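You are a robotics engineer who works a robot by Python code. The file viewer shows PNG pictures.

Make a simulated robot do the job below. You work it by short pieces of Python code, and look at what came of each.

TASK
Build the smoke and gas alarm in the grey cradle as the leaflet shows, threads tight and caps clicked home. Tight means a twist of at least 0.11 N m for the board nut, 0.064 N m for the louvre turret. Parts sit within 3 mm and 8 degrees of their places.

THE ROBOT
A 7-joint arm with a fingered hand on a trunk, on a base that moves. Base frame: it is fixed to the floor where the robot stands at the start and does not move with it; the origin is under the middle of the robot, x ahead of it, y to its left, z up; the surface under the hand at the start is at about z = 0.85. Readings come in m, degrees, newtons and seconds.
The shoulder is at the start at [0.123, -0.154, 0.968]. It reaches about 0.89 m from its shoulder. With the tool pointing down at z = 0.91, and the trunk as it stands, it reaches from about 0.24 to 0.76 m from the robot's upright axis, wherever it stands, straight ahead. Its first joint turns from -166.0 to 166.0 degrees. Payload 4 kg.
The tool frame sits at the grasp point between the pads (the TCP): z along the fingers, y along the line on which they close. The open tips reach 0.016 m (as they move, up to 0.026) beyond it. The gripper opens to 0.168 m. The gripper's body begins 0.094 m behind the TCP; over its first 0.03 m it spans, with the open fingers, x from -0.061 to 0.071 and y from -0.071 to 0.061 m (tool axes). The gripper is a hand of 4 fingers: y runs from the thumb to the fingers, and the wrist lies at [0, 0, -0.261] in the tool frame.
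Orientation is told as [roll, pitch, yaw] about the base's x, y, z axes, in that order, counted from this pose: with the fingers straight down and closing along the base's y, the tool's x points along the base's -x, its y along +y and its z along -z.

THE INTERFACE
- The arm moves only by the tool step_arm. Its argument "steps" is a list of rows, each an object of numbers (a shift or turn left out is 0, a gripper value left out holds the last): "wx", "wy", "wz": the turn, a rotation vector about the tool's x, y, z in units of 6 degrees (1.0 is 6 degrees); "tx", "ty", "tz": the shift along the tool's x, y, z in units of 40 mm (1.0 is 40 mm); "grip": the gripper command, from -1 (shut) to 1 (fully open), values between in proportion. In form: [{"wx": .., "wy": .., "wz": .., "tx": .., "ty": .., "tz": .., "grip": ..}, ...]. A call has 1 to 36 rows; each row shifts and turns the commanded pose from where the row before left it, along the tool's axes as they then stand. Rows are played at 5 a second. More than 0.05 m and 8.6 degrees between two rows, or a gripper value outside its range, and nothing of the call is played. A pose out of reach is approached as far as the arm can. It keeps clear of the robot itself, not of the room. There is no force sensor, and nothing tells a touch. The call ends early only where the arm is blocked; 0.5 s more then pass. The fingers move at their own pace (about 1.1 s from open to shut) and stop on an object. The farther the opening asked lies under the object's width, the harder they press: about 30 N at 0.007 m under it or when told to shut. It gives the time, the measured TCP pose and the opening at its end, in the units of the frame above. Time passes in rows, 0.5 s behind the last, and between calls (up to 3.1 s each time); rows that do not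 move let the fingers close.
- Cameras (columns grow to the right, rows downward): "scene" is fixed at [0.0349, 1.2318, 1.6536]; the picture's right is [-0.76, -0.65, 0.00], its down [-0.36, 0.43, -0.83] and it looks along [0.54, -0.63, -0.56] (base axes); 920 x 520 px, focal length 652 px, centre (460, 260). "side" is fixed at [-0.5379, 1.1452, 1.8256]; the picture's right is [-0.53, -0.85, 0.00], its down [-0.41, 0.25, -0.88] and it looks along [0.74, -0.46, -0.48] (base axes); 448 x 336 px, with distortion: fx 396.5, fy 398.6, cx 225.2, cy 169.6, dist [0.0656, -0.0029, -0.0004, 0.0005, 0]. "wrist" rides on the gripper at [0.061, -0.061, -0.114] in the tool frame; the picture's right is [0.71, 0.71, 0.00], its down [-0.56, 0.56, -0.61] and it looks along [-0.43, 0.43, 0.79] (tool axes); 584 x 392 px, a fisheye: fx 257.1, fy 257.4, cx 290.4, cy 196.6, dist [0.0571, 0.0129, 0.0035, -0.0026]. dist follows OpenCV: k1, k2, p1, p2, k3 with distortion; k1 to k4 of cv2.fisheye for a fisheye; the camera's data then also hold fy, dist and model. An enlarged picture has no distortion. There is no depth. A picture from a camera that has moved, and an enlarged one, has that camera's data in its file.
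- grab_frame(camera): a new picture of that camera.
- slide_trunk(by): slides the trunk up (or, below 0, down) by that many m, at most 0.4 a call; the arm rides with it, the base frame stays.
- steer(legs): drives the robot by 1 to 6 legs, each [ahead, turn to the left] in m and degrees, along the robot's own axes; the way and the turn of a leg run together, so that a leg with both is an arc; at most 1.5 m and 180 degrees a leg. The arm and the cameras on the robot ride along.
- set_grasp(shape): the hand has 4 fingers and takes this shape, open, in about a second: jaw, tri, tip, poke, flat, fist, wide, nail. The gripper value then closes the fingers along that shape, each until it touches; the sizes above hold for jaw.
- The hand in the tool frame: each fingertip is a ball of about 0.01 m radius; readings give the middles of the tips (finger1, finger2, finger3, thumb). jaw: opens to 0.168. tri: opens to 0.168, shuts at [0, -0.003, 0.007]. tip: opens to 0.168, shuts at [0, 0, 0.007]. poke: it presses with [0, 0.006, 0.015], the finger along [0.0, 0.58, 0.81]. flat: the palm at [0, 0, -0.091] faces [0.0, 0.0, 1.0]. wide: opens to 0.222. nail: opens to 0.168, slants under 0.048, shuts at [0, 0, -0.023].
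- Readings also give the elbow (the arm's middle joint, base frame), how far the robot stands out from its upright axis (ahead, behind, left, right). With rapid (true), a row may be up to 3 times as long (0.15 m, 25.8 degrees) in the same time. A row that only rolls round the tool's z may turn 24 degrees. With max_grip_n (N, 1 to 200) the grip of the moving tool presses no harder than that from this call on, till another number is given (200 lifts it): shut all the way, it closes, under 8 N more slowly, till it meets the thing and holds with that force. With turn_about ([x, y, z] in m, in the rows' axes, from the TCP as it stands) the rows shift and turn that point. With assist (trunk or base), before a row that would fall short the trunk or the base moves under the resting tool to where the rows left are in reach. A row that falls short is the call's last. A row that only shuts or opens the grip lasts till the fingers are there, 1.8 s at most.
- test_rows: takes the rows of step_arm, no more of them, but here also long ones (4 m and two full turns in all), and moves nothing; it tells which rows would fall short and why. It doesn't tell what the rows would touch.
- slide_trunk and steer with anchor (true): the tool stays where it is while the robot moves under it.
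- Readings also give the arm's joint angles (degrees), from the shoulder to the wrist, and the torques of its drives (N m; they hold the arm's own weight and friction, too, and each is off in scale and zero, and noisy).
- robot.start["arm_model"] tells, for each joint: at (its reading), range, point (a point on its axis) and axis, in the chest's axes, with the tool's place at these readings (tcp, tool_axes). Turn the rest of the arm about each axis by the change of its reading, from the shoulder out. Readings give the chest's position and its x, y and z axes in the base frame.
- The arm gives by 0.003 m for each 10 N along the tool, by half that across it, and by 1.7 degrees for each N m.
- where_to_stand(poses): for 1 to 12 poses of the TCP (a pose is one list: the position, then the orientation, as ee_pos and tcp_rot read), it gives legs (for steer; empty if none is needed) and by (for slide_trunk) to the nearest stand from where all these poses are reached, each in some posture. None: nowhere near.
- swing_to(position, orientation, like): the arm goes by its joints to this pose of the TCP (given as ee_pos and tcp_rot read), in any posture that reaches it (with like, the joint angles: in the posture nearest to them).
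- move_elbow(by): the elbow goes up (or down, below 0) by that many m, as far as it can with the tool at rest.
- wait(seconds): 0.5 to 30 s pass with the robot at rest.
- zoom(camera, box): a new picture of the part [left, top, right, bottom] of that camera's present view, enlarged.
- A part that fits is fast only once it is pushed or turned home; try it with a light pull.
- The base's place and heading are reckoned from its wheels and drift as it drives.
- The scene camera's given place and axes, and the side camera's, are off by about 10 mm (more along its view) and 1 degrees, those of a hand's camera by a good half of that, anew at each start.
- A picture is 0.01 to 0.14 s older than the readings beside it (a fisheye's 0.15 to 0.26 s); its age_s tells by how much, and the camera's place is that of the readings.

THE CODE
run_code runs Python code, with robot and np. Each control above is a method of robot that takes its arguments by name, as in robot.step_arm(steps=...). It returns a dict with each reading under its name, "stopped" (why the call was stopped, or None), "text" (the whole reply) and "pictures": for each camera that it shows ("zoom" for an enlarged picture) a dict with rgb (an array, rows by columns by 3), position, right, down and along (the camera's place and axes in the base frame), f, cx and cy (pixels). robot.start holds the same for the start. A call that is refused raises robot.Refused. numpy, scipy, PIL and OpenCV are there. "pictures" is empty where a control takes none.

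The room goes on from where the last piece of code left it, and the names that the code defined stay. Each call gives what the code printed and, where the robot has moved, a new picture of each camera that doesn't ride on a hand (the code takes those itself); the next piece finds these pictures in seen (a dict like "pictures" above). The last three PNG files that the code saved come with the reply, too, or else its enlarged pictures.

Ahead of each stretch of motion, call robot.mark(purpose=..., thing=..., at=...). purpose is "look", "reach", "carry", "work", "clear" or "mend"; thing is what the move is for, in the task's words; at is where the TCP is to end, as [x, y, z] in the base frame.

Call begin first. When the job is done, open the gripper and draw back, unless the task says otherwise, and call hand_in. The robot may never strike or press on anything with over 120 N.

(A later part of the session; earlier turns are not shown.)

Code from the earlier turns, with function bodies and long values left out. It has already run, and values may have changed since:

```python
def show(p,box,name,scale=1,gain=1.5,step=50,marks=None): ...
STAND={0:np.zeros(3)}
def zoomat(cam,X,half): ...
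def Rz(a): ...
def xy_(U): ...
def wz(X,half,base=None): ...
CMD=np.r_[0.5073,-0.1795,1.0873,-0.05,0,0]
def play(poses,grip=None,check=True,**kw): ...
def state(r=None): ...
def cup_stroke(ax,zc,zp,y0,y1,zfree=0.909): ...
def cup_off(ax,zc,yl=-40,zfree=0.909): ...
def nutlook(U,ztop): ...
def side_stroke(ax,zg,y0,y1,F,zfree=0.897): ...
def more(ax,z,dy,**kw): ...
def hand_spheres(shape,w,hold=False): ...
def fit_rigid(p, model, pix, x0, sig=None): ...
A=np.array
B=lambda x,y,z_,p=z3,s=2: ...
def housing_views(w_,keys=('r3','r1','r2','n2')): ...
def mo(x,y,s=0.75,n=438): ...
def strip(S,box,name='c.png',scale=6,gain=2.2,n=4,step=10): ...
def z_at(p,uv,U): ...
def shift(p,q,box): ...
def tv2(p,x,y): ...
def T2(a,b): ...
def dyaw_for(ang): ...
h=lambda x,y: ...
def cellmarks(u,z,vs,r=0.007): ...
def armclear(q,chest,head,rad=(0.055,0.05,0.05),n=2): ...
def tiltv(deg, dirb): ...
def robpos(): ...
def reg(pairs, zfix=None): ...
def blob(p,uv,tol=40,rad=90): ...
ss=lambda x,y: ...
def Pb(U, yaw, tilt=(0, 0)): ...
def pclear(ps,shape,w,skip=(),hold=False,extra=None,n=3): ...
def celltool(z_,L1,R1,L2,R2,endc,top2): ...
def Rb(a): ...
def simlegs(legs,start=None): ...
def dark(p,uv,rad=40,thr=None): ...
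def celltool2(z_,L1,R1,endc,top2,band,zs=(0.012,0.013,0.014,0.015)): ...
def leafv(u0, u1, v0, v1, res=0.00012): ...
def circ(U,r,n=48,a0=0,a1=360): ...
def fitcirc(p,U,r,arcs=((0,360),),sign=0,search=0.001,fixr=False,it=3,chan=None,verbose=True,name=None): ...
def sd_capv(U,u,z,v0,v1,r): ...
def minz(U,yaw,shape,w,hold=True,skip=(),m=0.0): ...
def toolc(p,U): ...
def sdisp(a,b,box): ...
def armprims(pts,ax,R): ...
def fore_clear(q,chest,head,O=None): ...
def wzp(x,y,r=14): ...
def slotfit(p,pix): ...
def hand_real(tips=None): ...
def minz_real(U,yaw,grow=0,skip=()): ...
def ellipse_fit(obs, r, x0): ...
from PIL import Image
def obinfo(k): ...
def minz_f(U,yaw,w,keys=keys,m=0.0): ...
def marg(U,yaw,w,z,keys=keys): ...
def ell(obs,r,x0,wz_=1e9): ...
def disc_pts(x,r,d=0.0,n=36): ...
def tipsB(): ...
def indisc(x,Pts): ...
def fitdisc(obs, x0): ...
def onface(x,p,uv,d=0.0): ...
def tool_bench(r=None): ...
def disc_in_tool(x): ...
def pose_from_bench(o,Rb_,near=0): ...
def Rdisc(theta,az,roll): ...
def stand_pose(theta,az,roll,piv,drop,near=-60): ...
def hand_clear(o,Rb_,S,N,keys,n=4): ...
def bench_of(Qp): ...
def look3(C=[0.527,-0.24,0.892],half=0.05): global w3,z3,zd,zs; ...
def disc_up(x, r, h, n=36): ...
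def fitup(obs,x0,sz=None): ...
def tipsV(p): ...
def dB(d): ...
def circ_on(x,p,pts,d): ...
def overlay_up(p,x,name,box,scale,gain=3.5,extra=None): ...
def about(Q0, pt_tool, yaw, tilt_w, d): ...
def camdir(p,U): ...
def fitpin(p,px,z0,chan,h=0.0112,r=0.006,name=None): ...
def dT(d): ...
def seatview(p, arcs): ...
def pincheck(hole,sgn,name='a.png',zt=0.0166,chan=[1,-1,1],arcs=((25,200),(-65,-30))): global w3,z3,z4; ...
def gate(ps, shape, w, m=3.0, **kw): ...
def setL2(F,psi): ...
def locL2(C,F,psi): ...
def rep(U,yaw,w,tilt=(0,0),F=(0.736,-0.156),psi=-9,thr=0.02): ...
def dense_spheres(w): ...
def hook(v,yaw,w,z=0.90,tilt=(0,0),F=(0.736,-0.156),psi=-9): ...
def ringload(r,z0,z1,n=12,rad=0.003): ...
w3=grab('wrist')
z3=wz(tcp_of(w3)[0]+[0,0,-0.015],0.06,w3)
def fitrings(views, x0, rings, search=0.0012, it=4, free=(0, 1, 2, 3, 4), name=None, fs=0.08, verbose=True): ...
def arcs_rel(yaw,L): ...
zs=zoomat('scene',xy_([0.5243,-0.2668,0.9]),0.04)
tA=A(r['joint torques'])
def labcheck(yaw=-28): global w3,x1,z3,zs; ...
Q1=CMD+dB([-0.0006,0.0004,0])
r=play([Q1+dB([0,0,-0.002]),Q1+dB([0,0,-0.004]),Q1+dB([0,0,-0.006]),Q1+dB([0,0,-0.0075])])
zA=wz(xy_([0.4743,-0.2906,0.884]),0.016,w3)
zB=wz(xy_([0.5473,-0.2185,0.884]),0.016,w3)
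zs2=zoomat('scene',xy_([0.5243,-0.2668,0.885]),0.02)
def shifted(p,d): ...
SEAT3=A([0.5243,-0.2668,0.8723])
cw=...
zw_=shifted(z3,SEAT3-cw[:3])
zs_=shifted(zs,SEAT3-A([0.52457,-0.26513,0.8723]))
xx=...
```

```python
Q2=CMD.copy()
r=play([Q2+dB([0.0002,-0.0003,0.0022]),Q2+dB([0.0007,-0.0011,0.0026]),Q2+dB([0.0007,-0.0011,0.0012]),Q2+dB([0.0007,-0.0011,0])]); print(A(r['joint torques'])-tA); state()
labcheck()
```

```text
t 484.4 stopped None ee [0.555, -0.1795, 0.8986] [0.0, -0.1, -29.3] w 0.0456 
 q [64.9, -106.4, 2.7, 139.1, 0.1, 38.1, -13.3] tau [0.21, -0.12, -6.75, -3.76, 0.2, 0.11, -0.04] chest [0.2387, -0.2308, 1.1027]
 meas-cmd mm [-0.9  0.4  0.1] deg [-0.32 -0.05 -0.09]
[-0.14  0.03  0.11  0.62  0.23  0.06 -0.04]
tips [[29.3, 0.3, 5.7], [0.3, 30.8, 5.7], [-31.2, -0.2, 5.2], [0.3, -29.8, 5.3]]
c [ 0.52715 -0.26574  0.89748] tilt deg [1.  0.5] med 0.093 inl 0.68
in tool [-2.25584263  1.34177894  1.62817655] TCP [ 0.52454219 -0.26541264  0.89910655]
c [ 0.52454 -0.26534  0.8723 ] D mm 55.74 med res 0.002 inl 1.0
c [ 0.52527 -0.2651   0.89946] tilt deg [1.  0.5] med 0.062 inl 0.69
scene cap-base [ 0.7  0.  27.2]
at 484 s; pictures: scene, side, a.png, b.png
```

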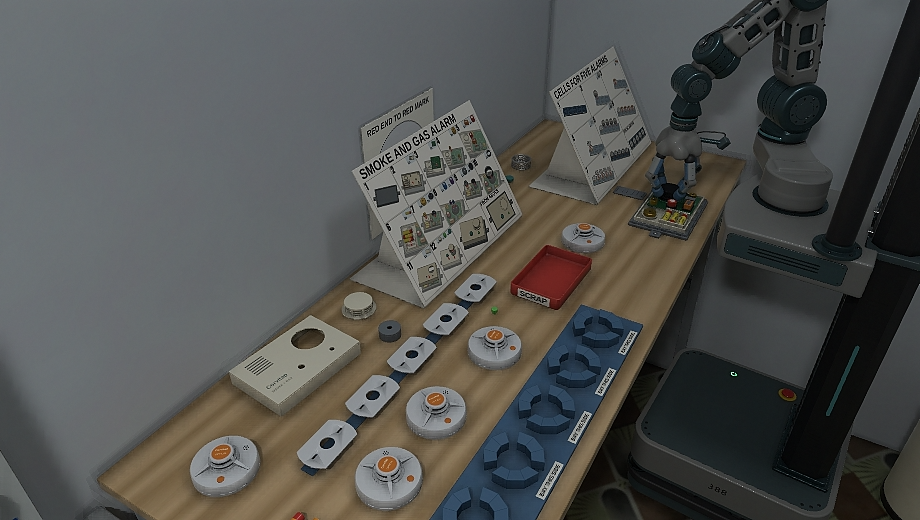

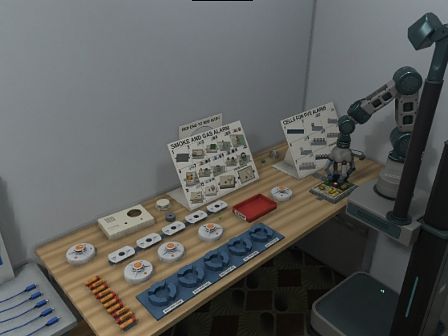

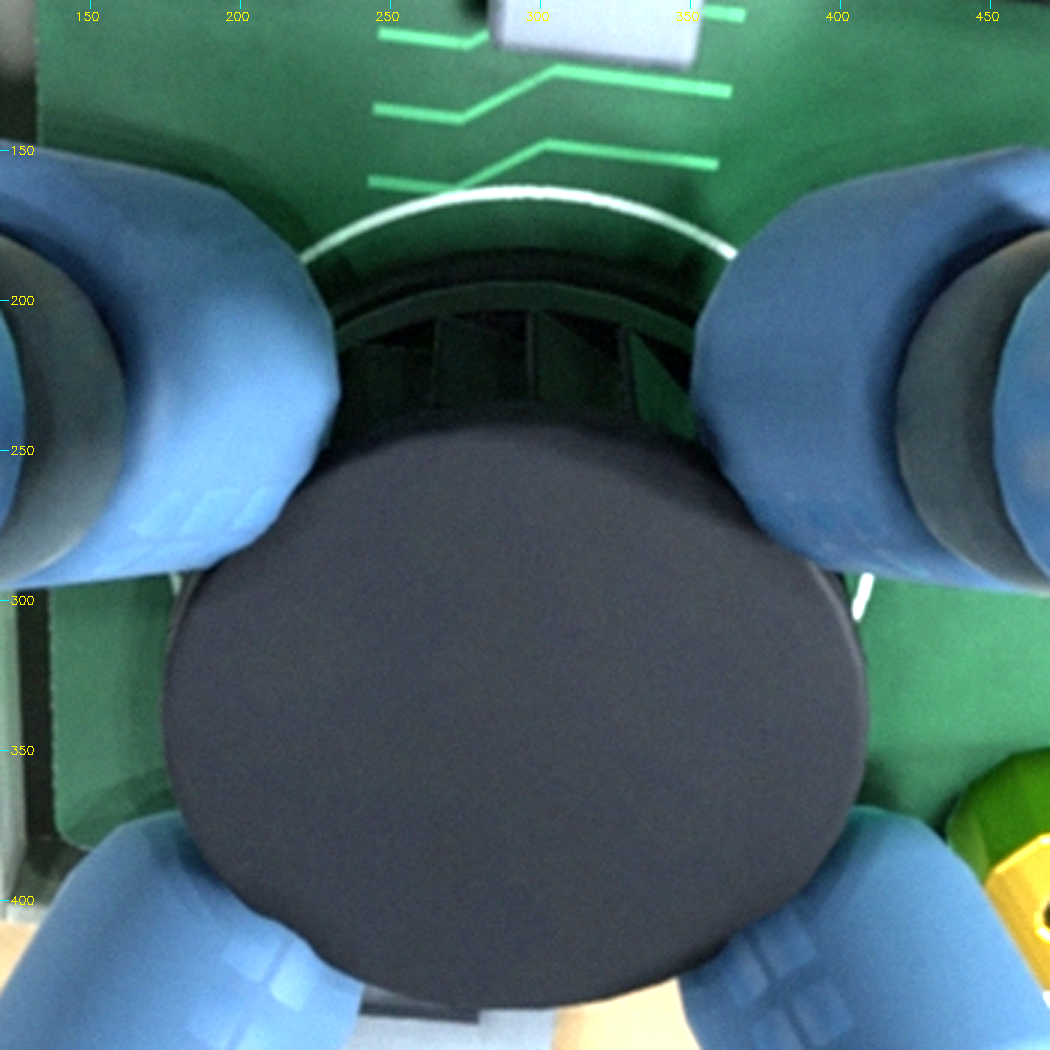

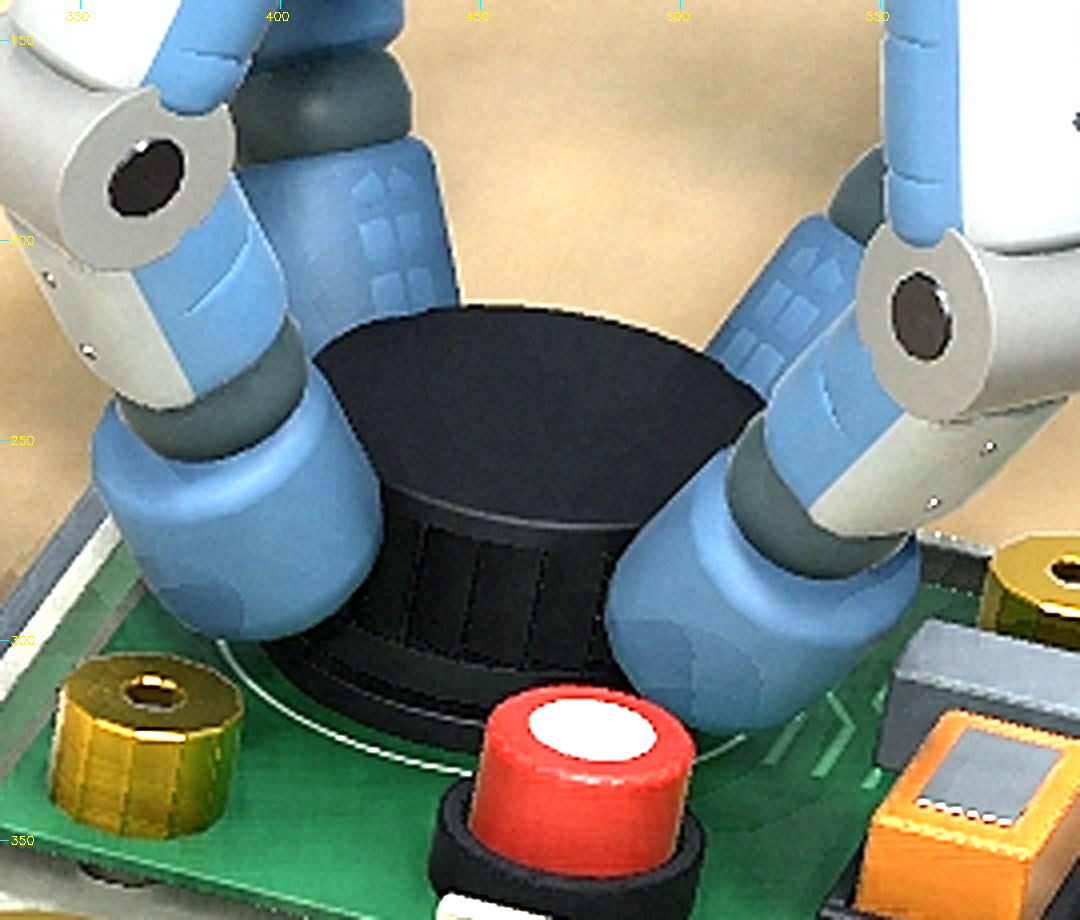

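```python
robot.mark(purpose='work',thing='labyrinth cap',at=xy_([0.5243,-0.2668,0.8975]).tolist())
Q3=CMD.copy(); zs_before=zs
r=play([Q3+dB([0,0,-0.0015]),Q3+dB([0,0,-0.003]),Q3+dB([0,0,-0.0045]),Q3+dB([0,0,-0.006])],grip=-1,max_grip_n=18); print(A(r['joint torques'])-tA); state()
labcheck()
```

```text
t 485.4 stopped None ee [0.5554, -0.1789, 0.895] [0.1, -0.1, -29.2] w 0.0456 
 q [64.8, -106.2, 3.2, 139.2, 0.0, 37.4, -13.5] tau [0.16, 0.99, -3.64, -1.49, 0.66, -0.3, -0.04] chest [0.2382, -0.2316, 1.1011]
 meas-cmd mm [-0.5  1.   2.5] deg [-0.22  0.04 -0.14]
[-0.19  1.14  3.22  2.89  0.69 -0.35 -0.04]
tips [[29.3, 0.3, 5.7], [0.5, 30.7, 5.5], [-31.2, -0.2, 5.2], [0.3, -29.8, 5.3]]
c [ 0.52806 -0.26584  0.89455] tilt deg [1.  0.5] med 0.063 inl 0.72
in tool [-2.41493958  1.459263    1.25954776] TCP [ 0.52525554 -0.26550476  0.89580349]
c [ 0.52521 -0.26574  0.8723 ] D mm 55.74 med res 0.001 inl 1.0
c [ 0.5254  -0.2651   0.89774] tilt deg [1.  0.5] med 0.065 inl 0.77
scene cap-base [ 0.8  0.  25.4]
at 485 s; pictures: scene, side, a.png, b.png
```

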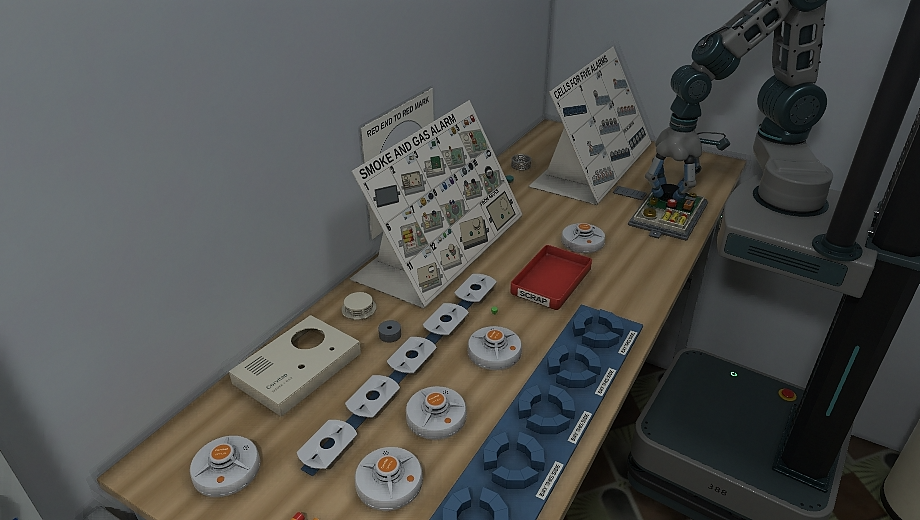

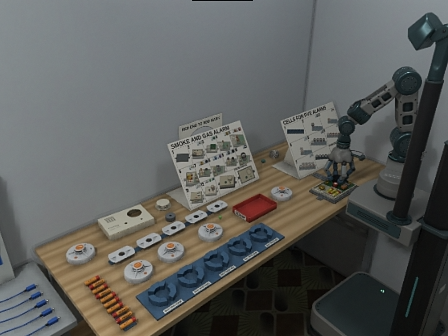

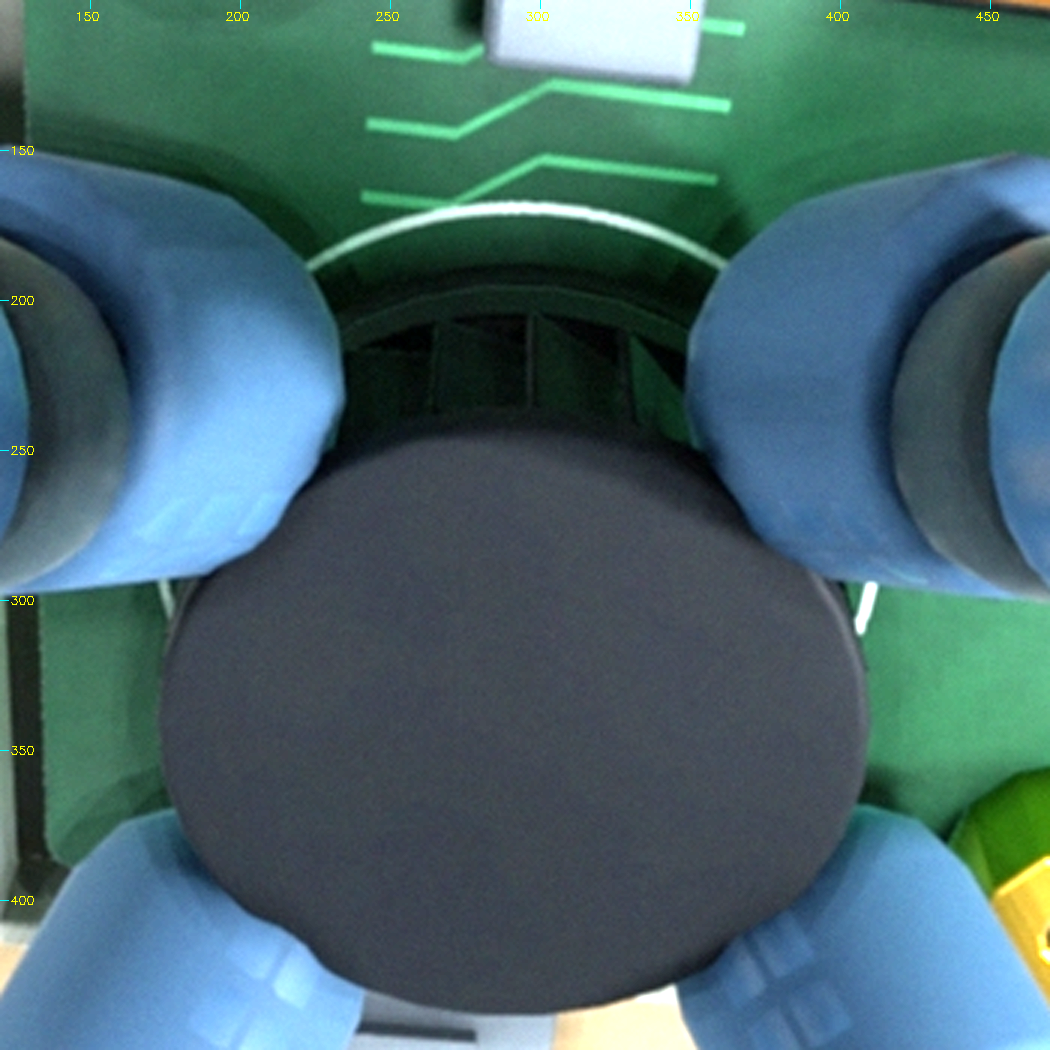

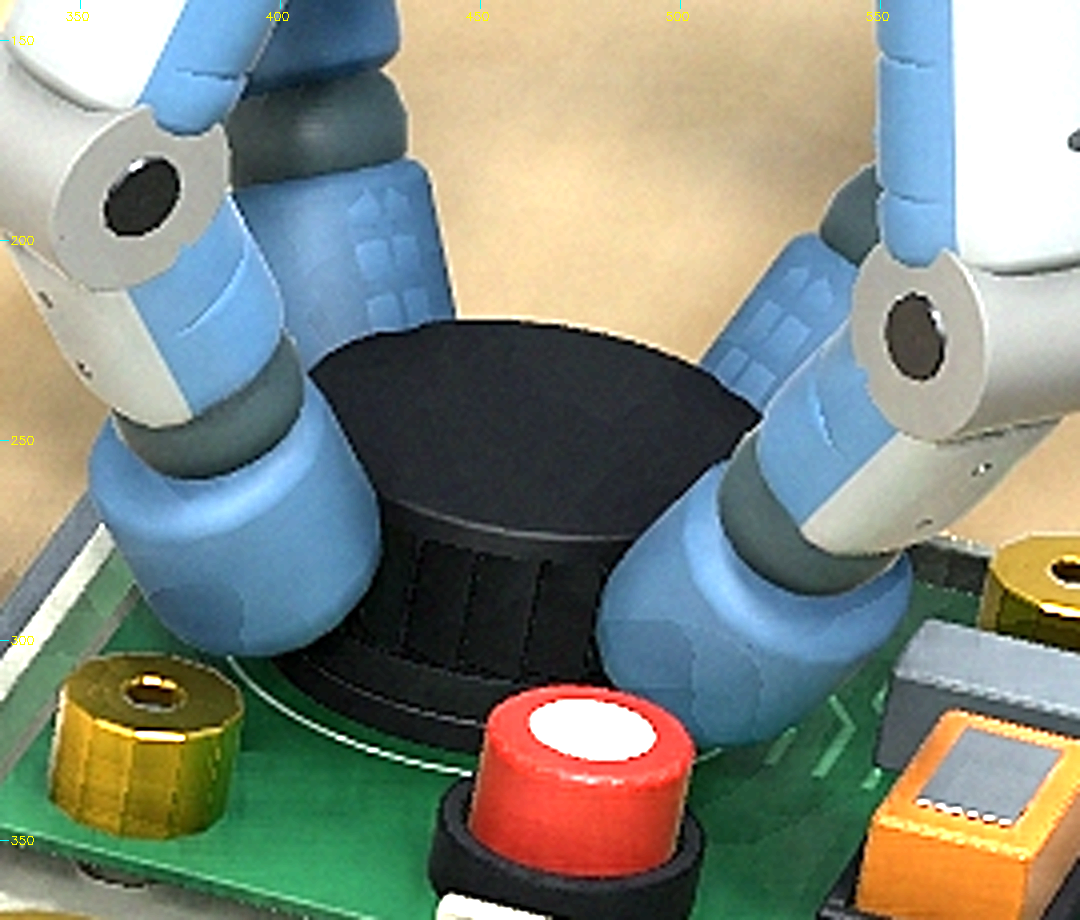

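```python
r=play([Q3+dB([0,0,-0.0075]),Q3+dB([0,0,-0.0075])]); print(A(r['joint torques'])-tA)
r=play([Q3+dB([0,0,-0.005]),Q3+dB([0,0,-0.0025]),Q3+dB([0,0,-0.0006])]); print(A(r['joint torques'])-tA); state()
labcheck()
```

```text
t 485.9 stopped None ee [0.5554, -0.1789, 0.8949] [0.1, -0.1, -29.2] w 0.0456 
 q [64.7, -106.2, 3.3, 139.2, 0.0, 37.3, -13.5] tau [0.12, 0.59, -3.49, -1.52, 0.68, -0.3, 0.02] chest [0.238, -0.2318, 1.1011]
 meas-cmd mm [-0.5  1.   3.9] deg [-0.22  0.04 -0.14]
[-0.23  0.74  3.37  2.86  0.71 -0.35  0.02]
t 486.7 stopped None ee [0.5555, -0.1798, 0.8969] [0.0, 0.0, -29.2] w 0.0456 
 q [64.7, -106.1, 2.9, 139.3, 0.0, 37.7, -13.4] tau [0.43, 0.63, -7.59, -4.33, 0.75, 0.25, -0.01] chest [0.2381, -0.2304, 1.1018]
 meas-cmd mm [-0.4  0.1 -1. ] deg [-0.22  0.    0.  ]
[ 0.08  0.78 -0.73  0.05  0.78  0.2  -0.01]
tips [[29.3, 0.3, 5.7], [0.5, 30.7, 5.5], [-31.2, -0.2, 5.2], [0.3, -29.8, 5.3]]
c [ 0.52785 -0.26497  0.89521] tilt deg [1.  0.5] med 0.08 inl 0.72
in tool [-2.21196833  1.22774474  1.09629597] TCP [ 0.52535478 -0.26457619  0.89630937]
c [ 0.52554 -0.265    0.8723 ] D mm 55.74 med res 0.006 inl 1.0
c [ 0.5251  -0.2651   0.89785] tilt deg [1.  0.5] med 0.069 inl 0.89
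scene cap-base [ 0.5  0.  25.5]
at 487 s; pictures: scene, side, a.png, b.png
```

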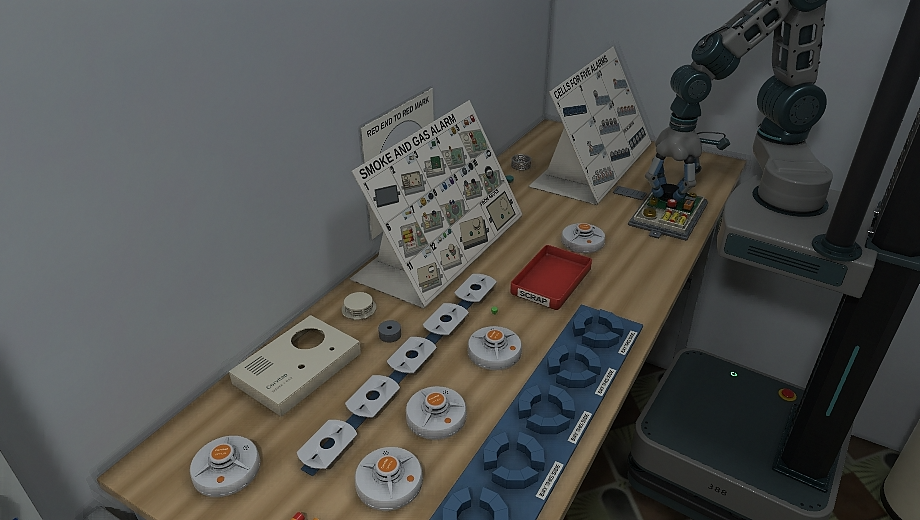

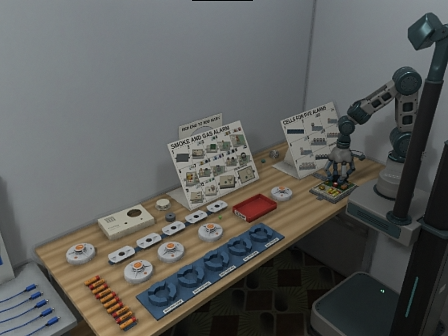

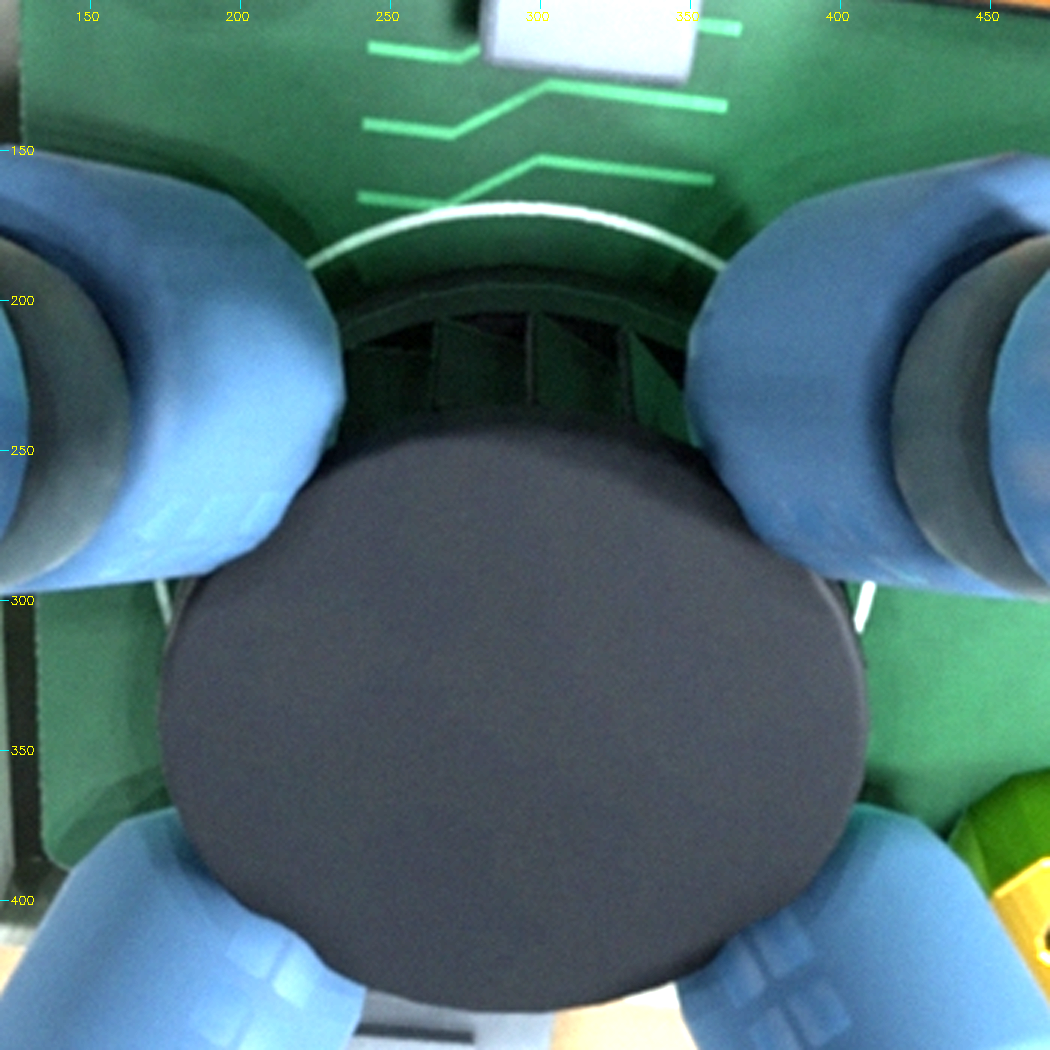

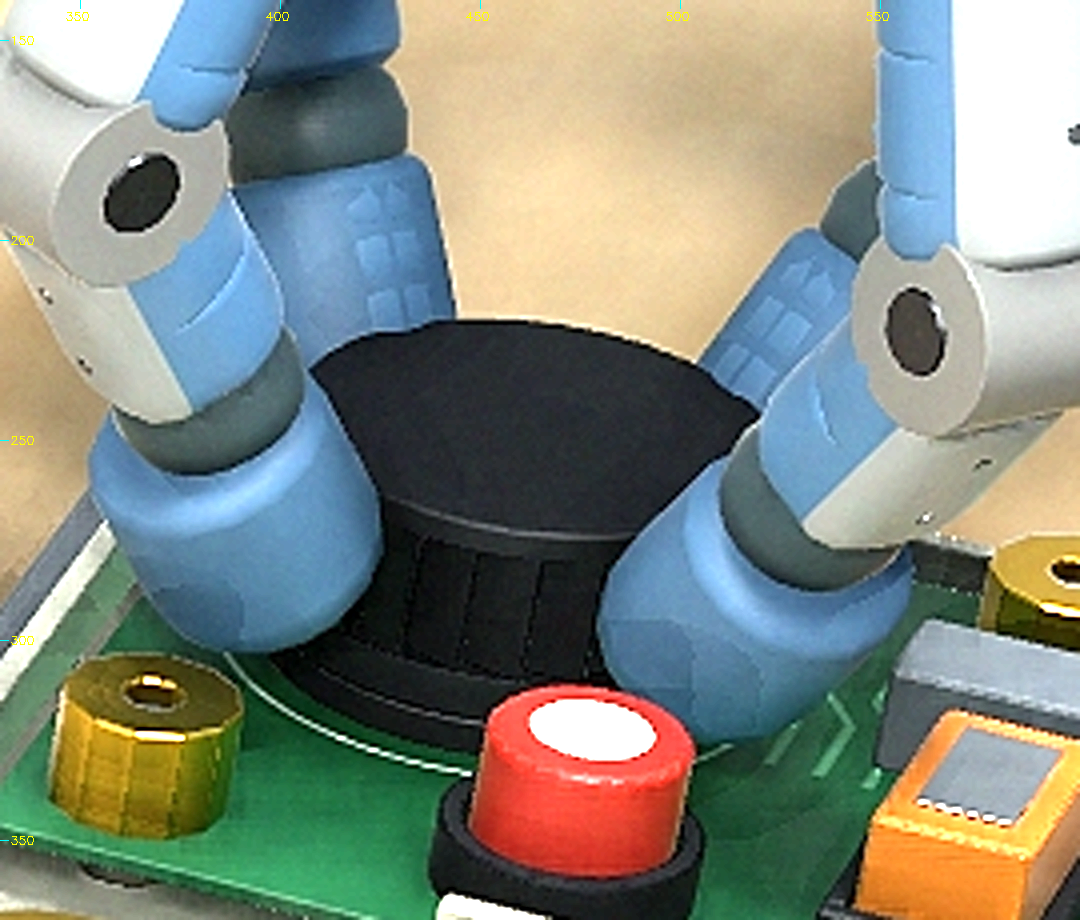

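```python
r=play([Q3+dB([0,0,0.0002])]*2); print(A(r['joint torques'])-tA)
labcheck()
```

```text
t 487.3 stopped None ee [0.5561, -0.1794, 0.8989] [0.0, 0.0, -29.2] w 0.0456 
 q [64.7, -106.1, 2.6, 139.2, 0.0, 38.1, -13.5] tau [0.93, 0.39, -6.41, -4.39, 0.57, 0.12, -0.03] chest [0.2379, -0.2306, 1.1021]
 meas-cmd mm [0.2 0.5 0.2] deg [-0.22  0.    0.  ]
[ 0.58  0.54  0.45 -0.01  0.6   0.07 -0.03]
c [ 0.52769 -0.26487  0.89922] tilt deg [1.  0.5] med 0.08 inl 0.62
in tool [-2.21058649  1.16801547  1.29961866] TCP [ 0.52522144 -0.26443063  0.90050975]
c [ 0.52683 -0.26461  0.8723 ] D mm 55.74 med res 0.008 inl 1.0
c [ 0.52561 -0.2651   0.90037] tilt deg [1.  0.5] med 0.075 inl 0.77
scene cap-base [ 1.   0.  28.1]
at 487 s; pictures: scene, side, a.png, b.png
```

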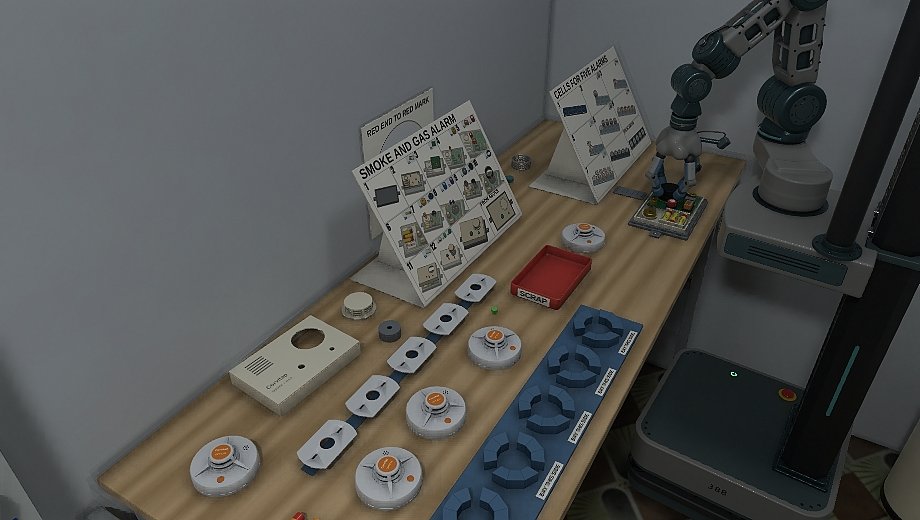

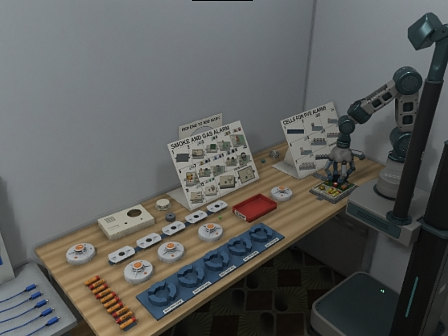

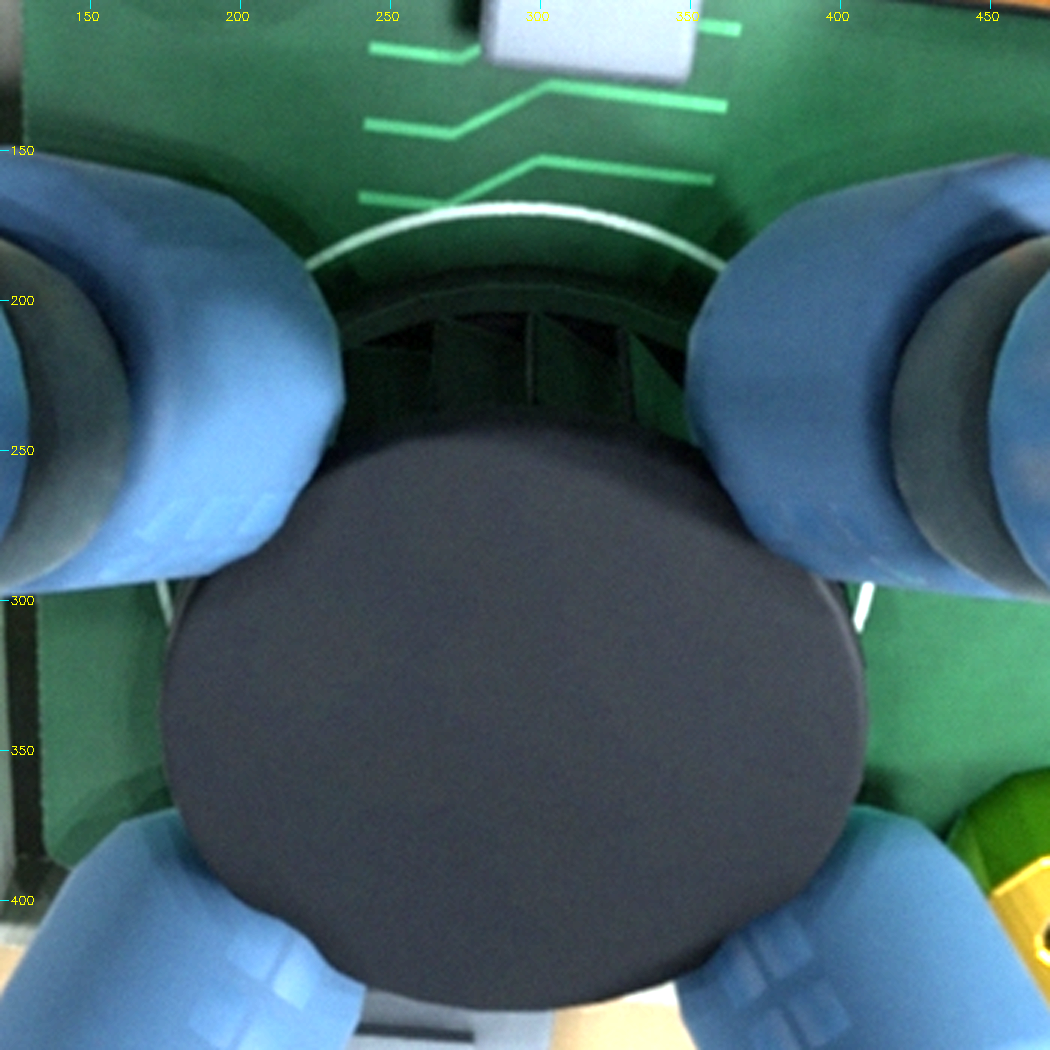

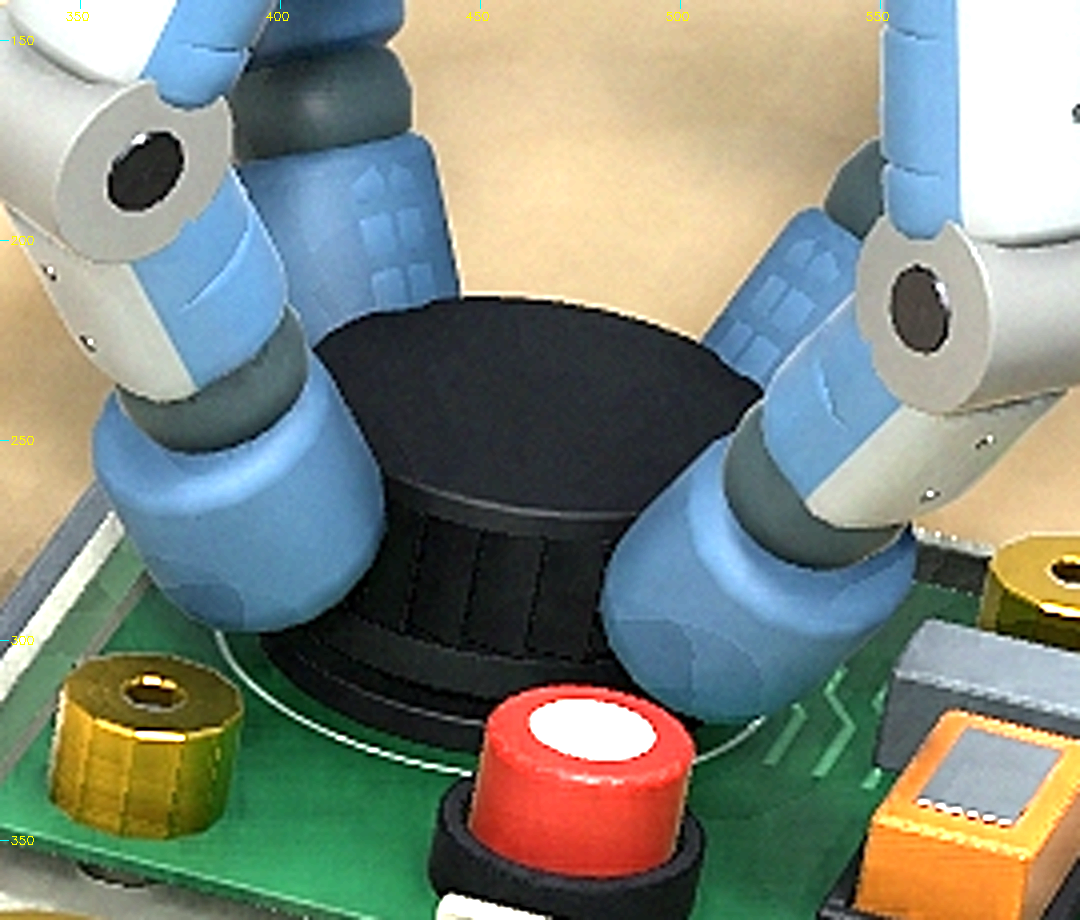

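```python
Q4=Q3+dB([0,0.0003,0])
r=play([Q4+dB([0,0,0.0025]),Q4+dB([0,0,0.0048]),Q4+dB([0,0,0.0048]),Q4+dB([0,0,0.003]),Q4+dB([0,0,0.0015]),Q4+dB([0,0,0])]); print(A(r['joint torques'])-tA)
robot.wait(seconds=0.5) if False else None
labcheck()
```

```text
t 488.8 stopped None ee [0.5562, -0.1782, 0.8954] [-0.1, 0.0, -29.3] w 0.0456 
 q [64.5, -106.1, 2.7, 139.3, 0.0, 38.1, -13.3] tau [0.26, -0.41, -7.07, -3.84, 0.21, -0.04, 0.04] chest [0.2382, -0.2304, 1.102]
 meas-cmd mm [ 0.3  1.4 -3.1] deg [-0.32 -0.09  0.05]
[-0.09 -0.26 -0.21  0.54  0.24 -0.09  0.04]
c [ 0.52892 -0.26516  0.89684] tilt deg [1.  0.5] med 0.087 inl 0.64
in tool [-2.40967803  1.3510936   1.34884263] TCP [ 0.52618407 -0.2647412   0.89818942]
c [ 0.52566 -0.26482  0.8723 ] D mm 55.74 med res 0.003 inl 1.0
c [ 0.52579 -0.2651   0.89981] tilt deg [1.  0.5] med 0.08 inl 0.66
scene cap-base [ 1.2  0.  27.5]
at 489 s; pictures: scene, side, a.png, b.png
```

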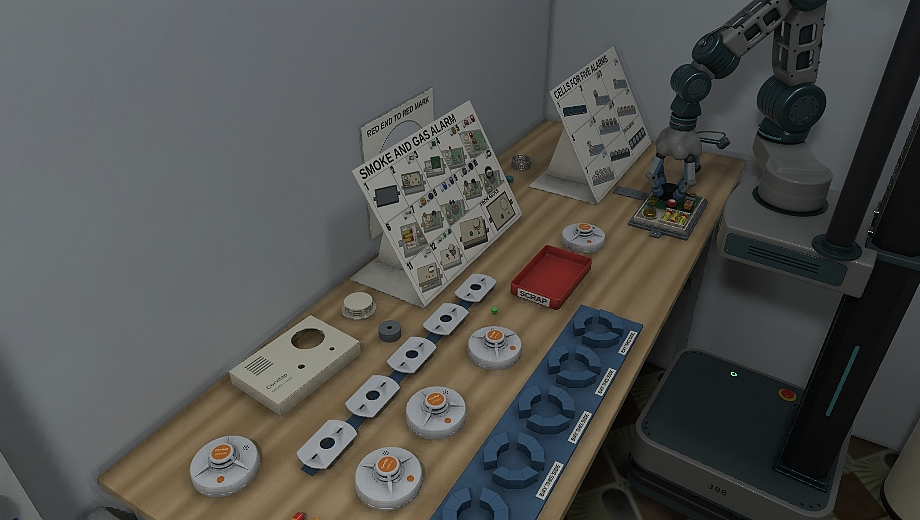

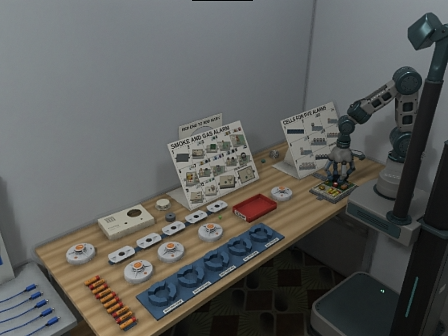

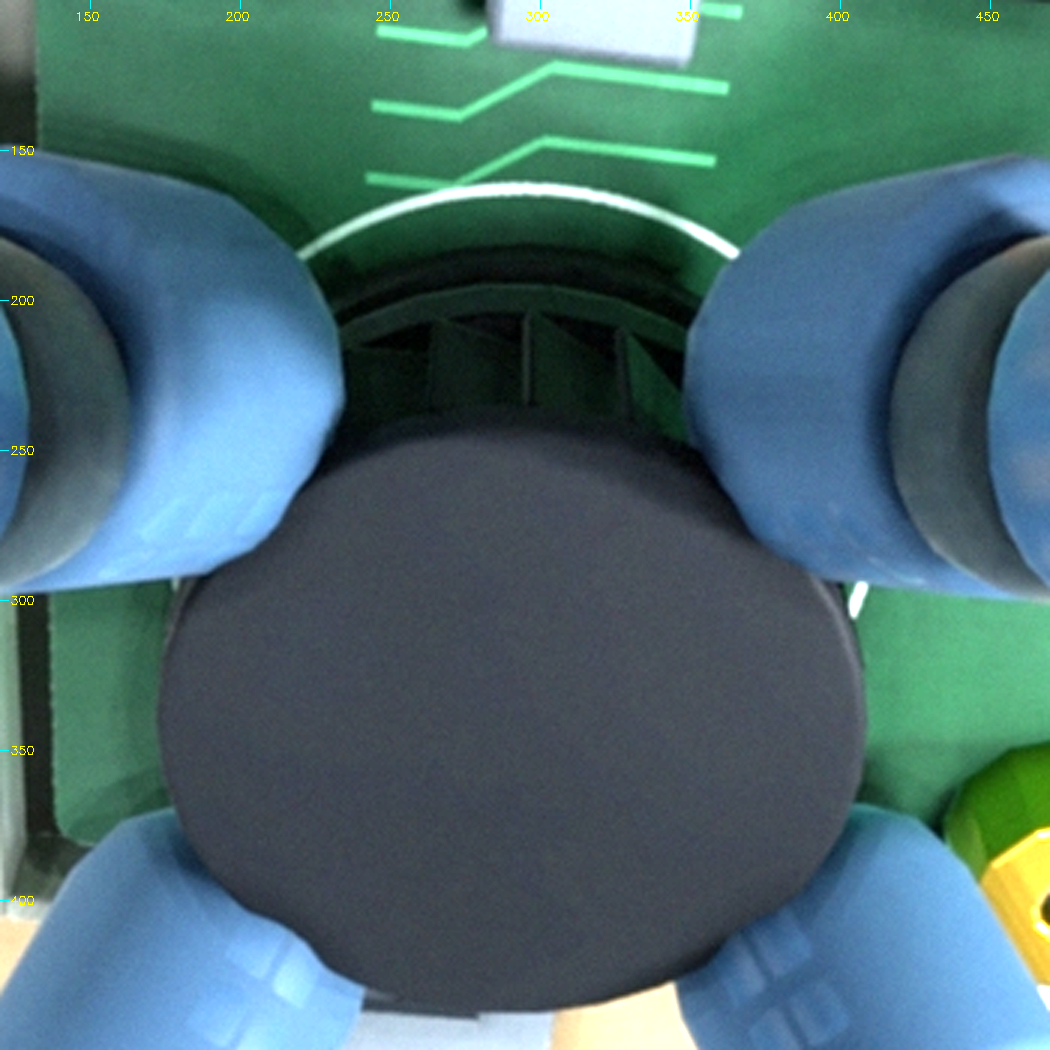

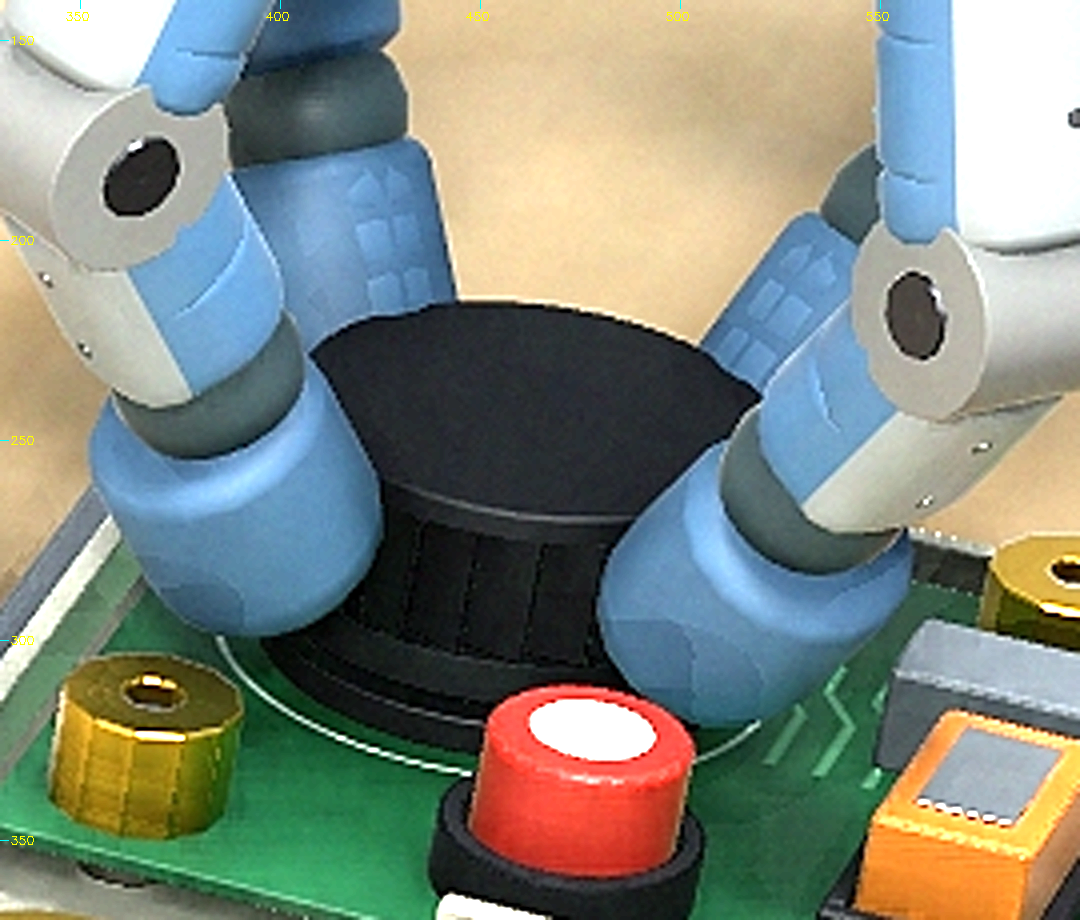

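```python
Q5=Q4+dB([-0.0004,0.0002,0])
r=play([Q5+dB([0,0,-0.002]),Q5+dB([0,0,-0.004]),Q5+dB([0,0,-0.006]),Q5+dB([0,0,-0.008]),Q5+dB([0,0,-0.008])]); print(A(r['joint torques'])-tA)
def capz():
    zs=zoomat('scene',xy_([0.5243,-0.2668,0.89]),0.04)
    c=fitrings([zs],[0.5252,-0.2651,0.898,0.017,0.008],[[(0,0.02385,[(250,320)],1)]],search=0.003,free=(0,2),verbose=False); print('scene cap-base',((c[:3]-A([0.52457,-0.26513,0.8723]))*1000).round(2)); return zs
capz()
r=play([Q5+dB([0,0,-0.005]),Q5+dB([0,0,-0.0025]),Q5+dB([0,0,-0.0013]),Q5+dB([0,0,-0.0013])]); print(A(r['joint torques'])-tA)
zs=capz(); show(zs,[330,140,600,370],'b.png',scale=4,gain=3.4)
```

```text
t 489.9 stopped None ee [0.5557, -0.1791, 0.8946] [0.1, -0.2, -29.3] w 0.0458 
 q [64.3, -106.1, 3.1, 139.5, 0.1, 37.2, -13.2] tau [-0.04, 0.06, -3.44, -1.67, 0.01, -0.31, -0.03] chest [0.2366, -0.2302, 1.1008]
 meas-cmd mm [0.3 0.4 4.1] deg [-0.32 -0.01 -0.22]
[-0.39  0.21  3.42  2.71  0.04 -0.36 -0.03]
scene cap-base [ 0.92  0.03 25.43]
t 490.8 stopped None ee [0.5563, -0.179, 0.8965] [0.0, -0.1, -29.3] w 0.0453 
 q [64.3, -106.1, 2.8, 139.5, 0.1, 37.6, -13.1] tau [0.19, 0.12, -6.31, -4.18, -0.13, 0.16, -0.04] chest [0.2384, -0.2316, 1.1008]
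 meas-cmd mm [ 0.9  0.5 -0.7] deg [-0.32 -0.05 -0.09]
[-0.16  0.27  0.55  0.2  -0.1   0.11 -0.04]
scene cap-base [ 0.53  0.03 25.56]
at 491 s; pictures: scene, side, b.png
```

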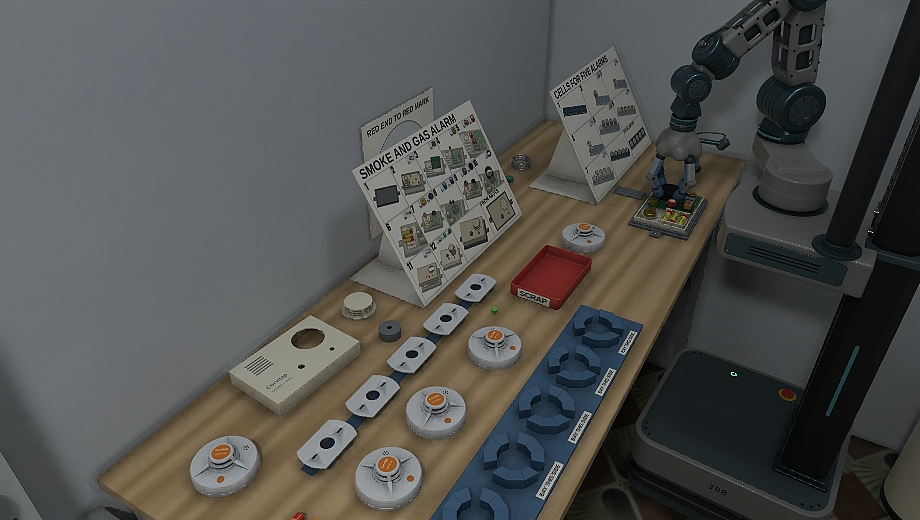

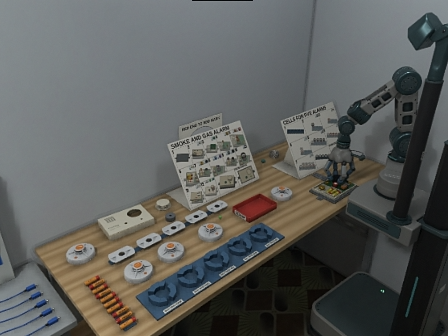

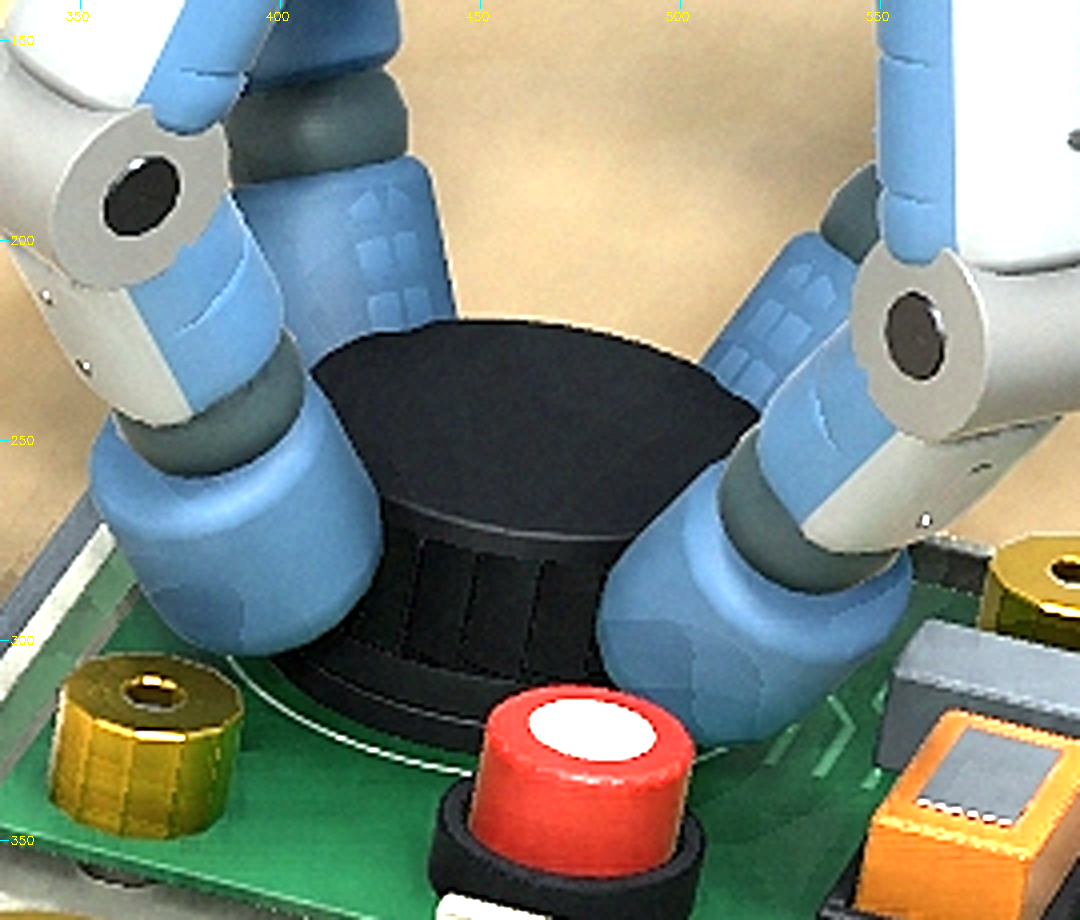

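```python
def tq(r): 
    t=A(r['joint torques']); return np.round([t[2]+6.67,t[3]+4.22],2), round(r['ee_pos'][2]-CMD[2],4), r['chest position'][2]
r=play([Q5+dB([0,0,z]) for z in (-0.005,-0.008,-0.0105,-0.012,-0.012,-0.012)],quiet=True); print('press',tq(r)); capz(); state(r)
r=play([Q5+dB([0,0,z]) for z in (-0.008,-0.004,-0.0015,-0.0006,-0.0006,-0.0006)],quiet=True); print('-0.6',tq(r)); capz()
r=play([Q5+dB([0,0,z]) for z in (0.0002,0.0002,0.0002)],quiet=True); print('+0.2',tq(r)); zs=capz()
show(zs,[330,140,600,370],'b.png',scale=4,gain=3.4)
```

```text
press (array([6.1 , 5.38]), np.float64(0.008), 1.1018)
scene cap-base [ 0.81  0.03 25.43]
tips [[28.0, -0.4, 5.9], [0.5, 30.7, 5.5], [-31.2, -0.2, 5.2], [-0.3, -29.0, 5.5]]
-0.6 (array([-0.25,  0.65]), np.float64(-0.0013), 1.1004)
scene cap-base [ 0.6   0.03 25.57]
+0.2 (array([ 0.47, -0.25]), np.float64(-0.0004), 1.1006)
scene cap-base [ 3.46  0.03 26.16]
at 494 s; pictures: scene, side, b.png
```

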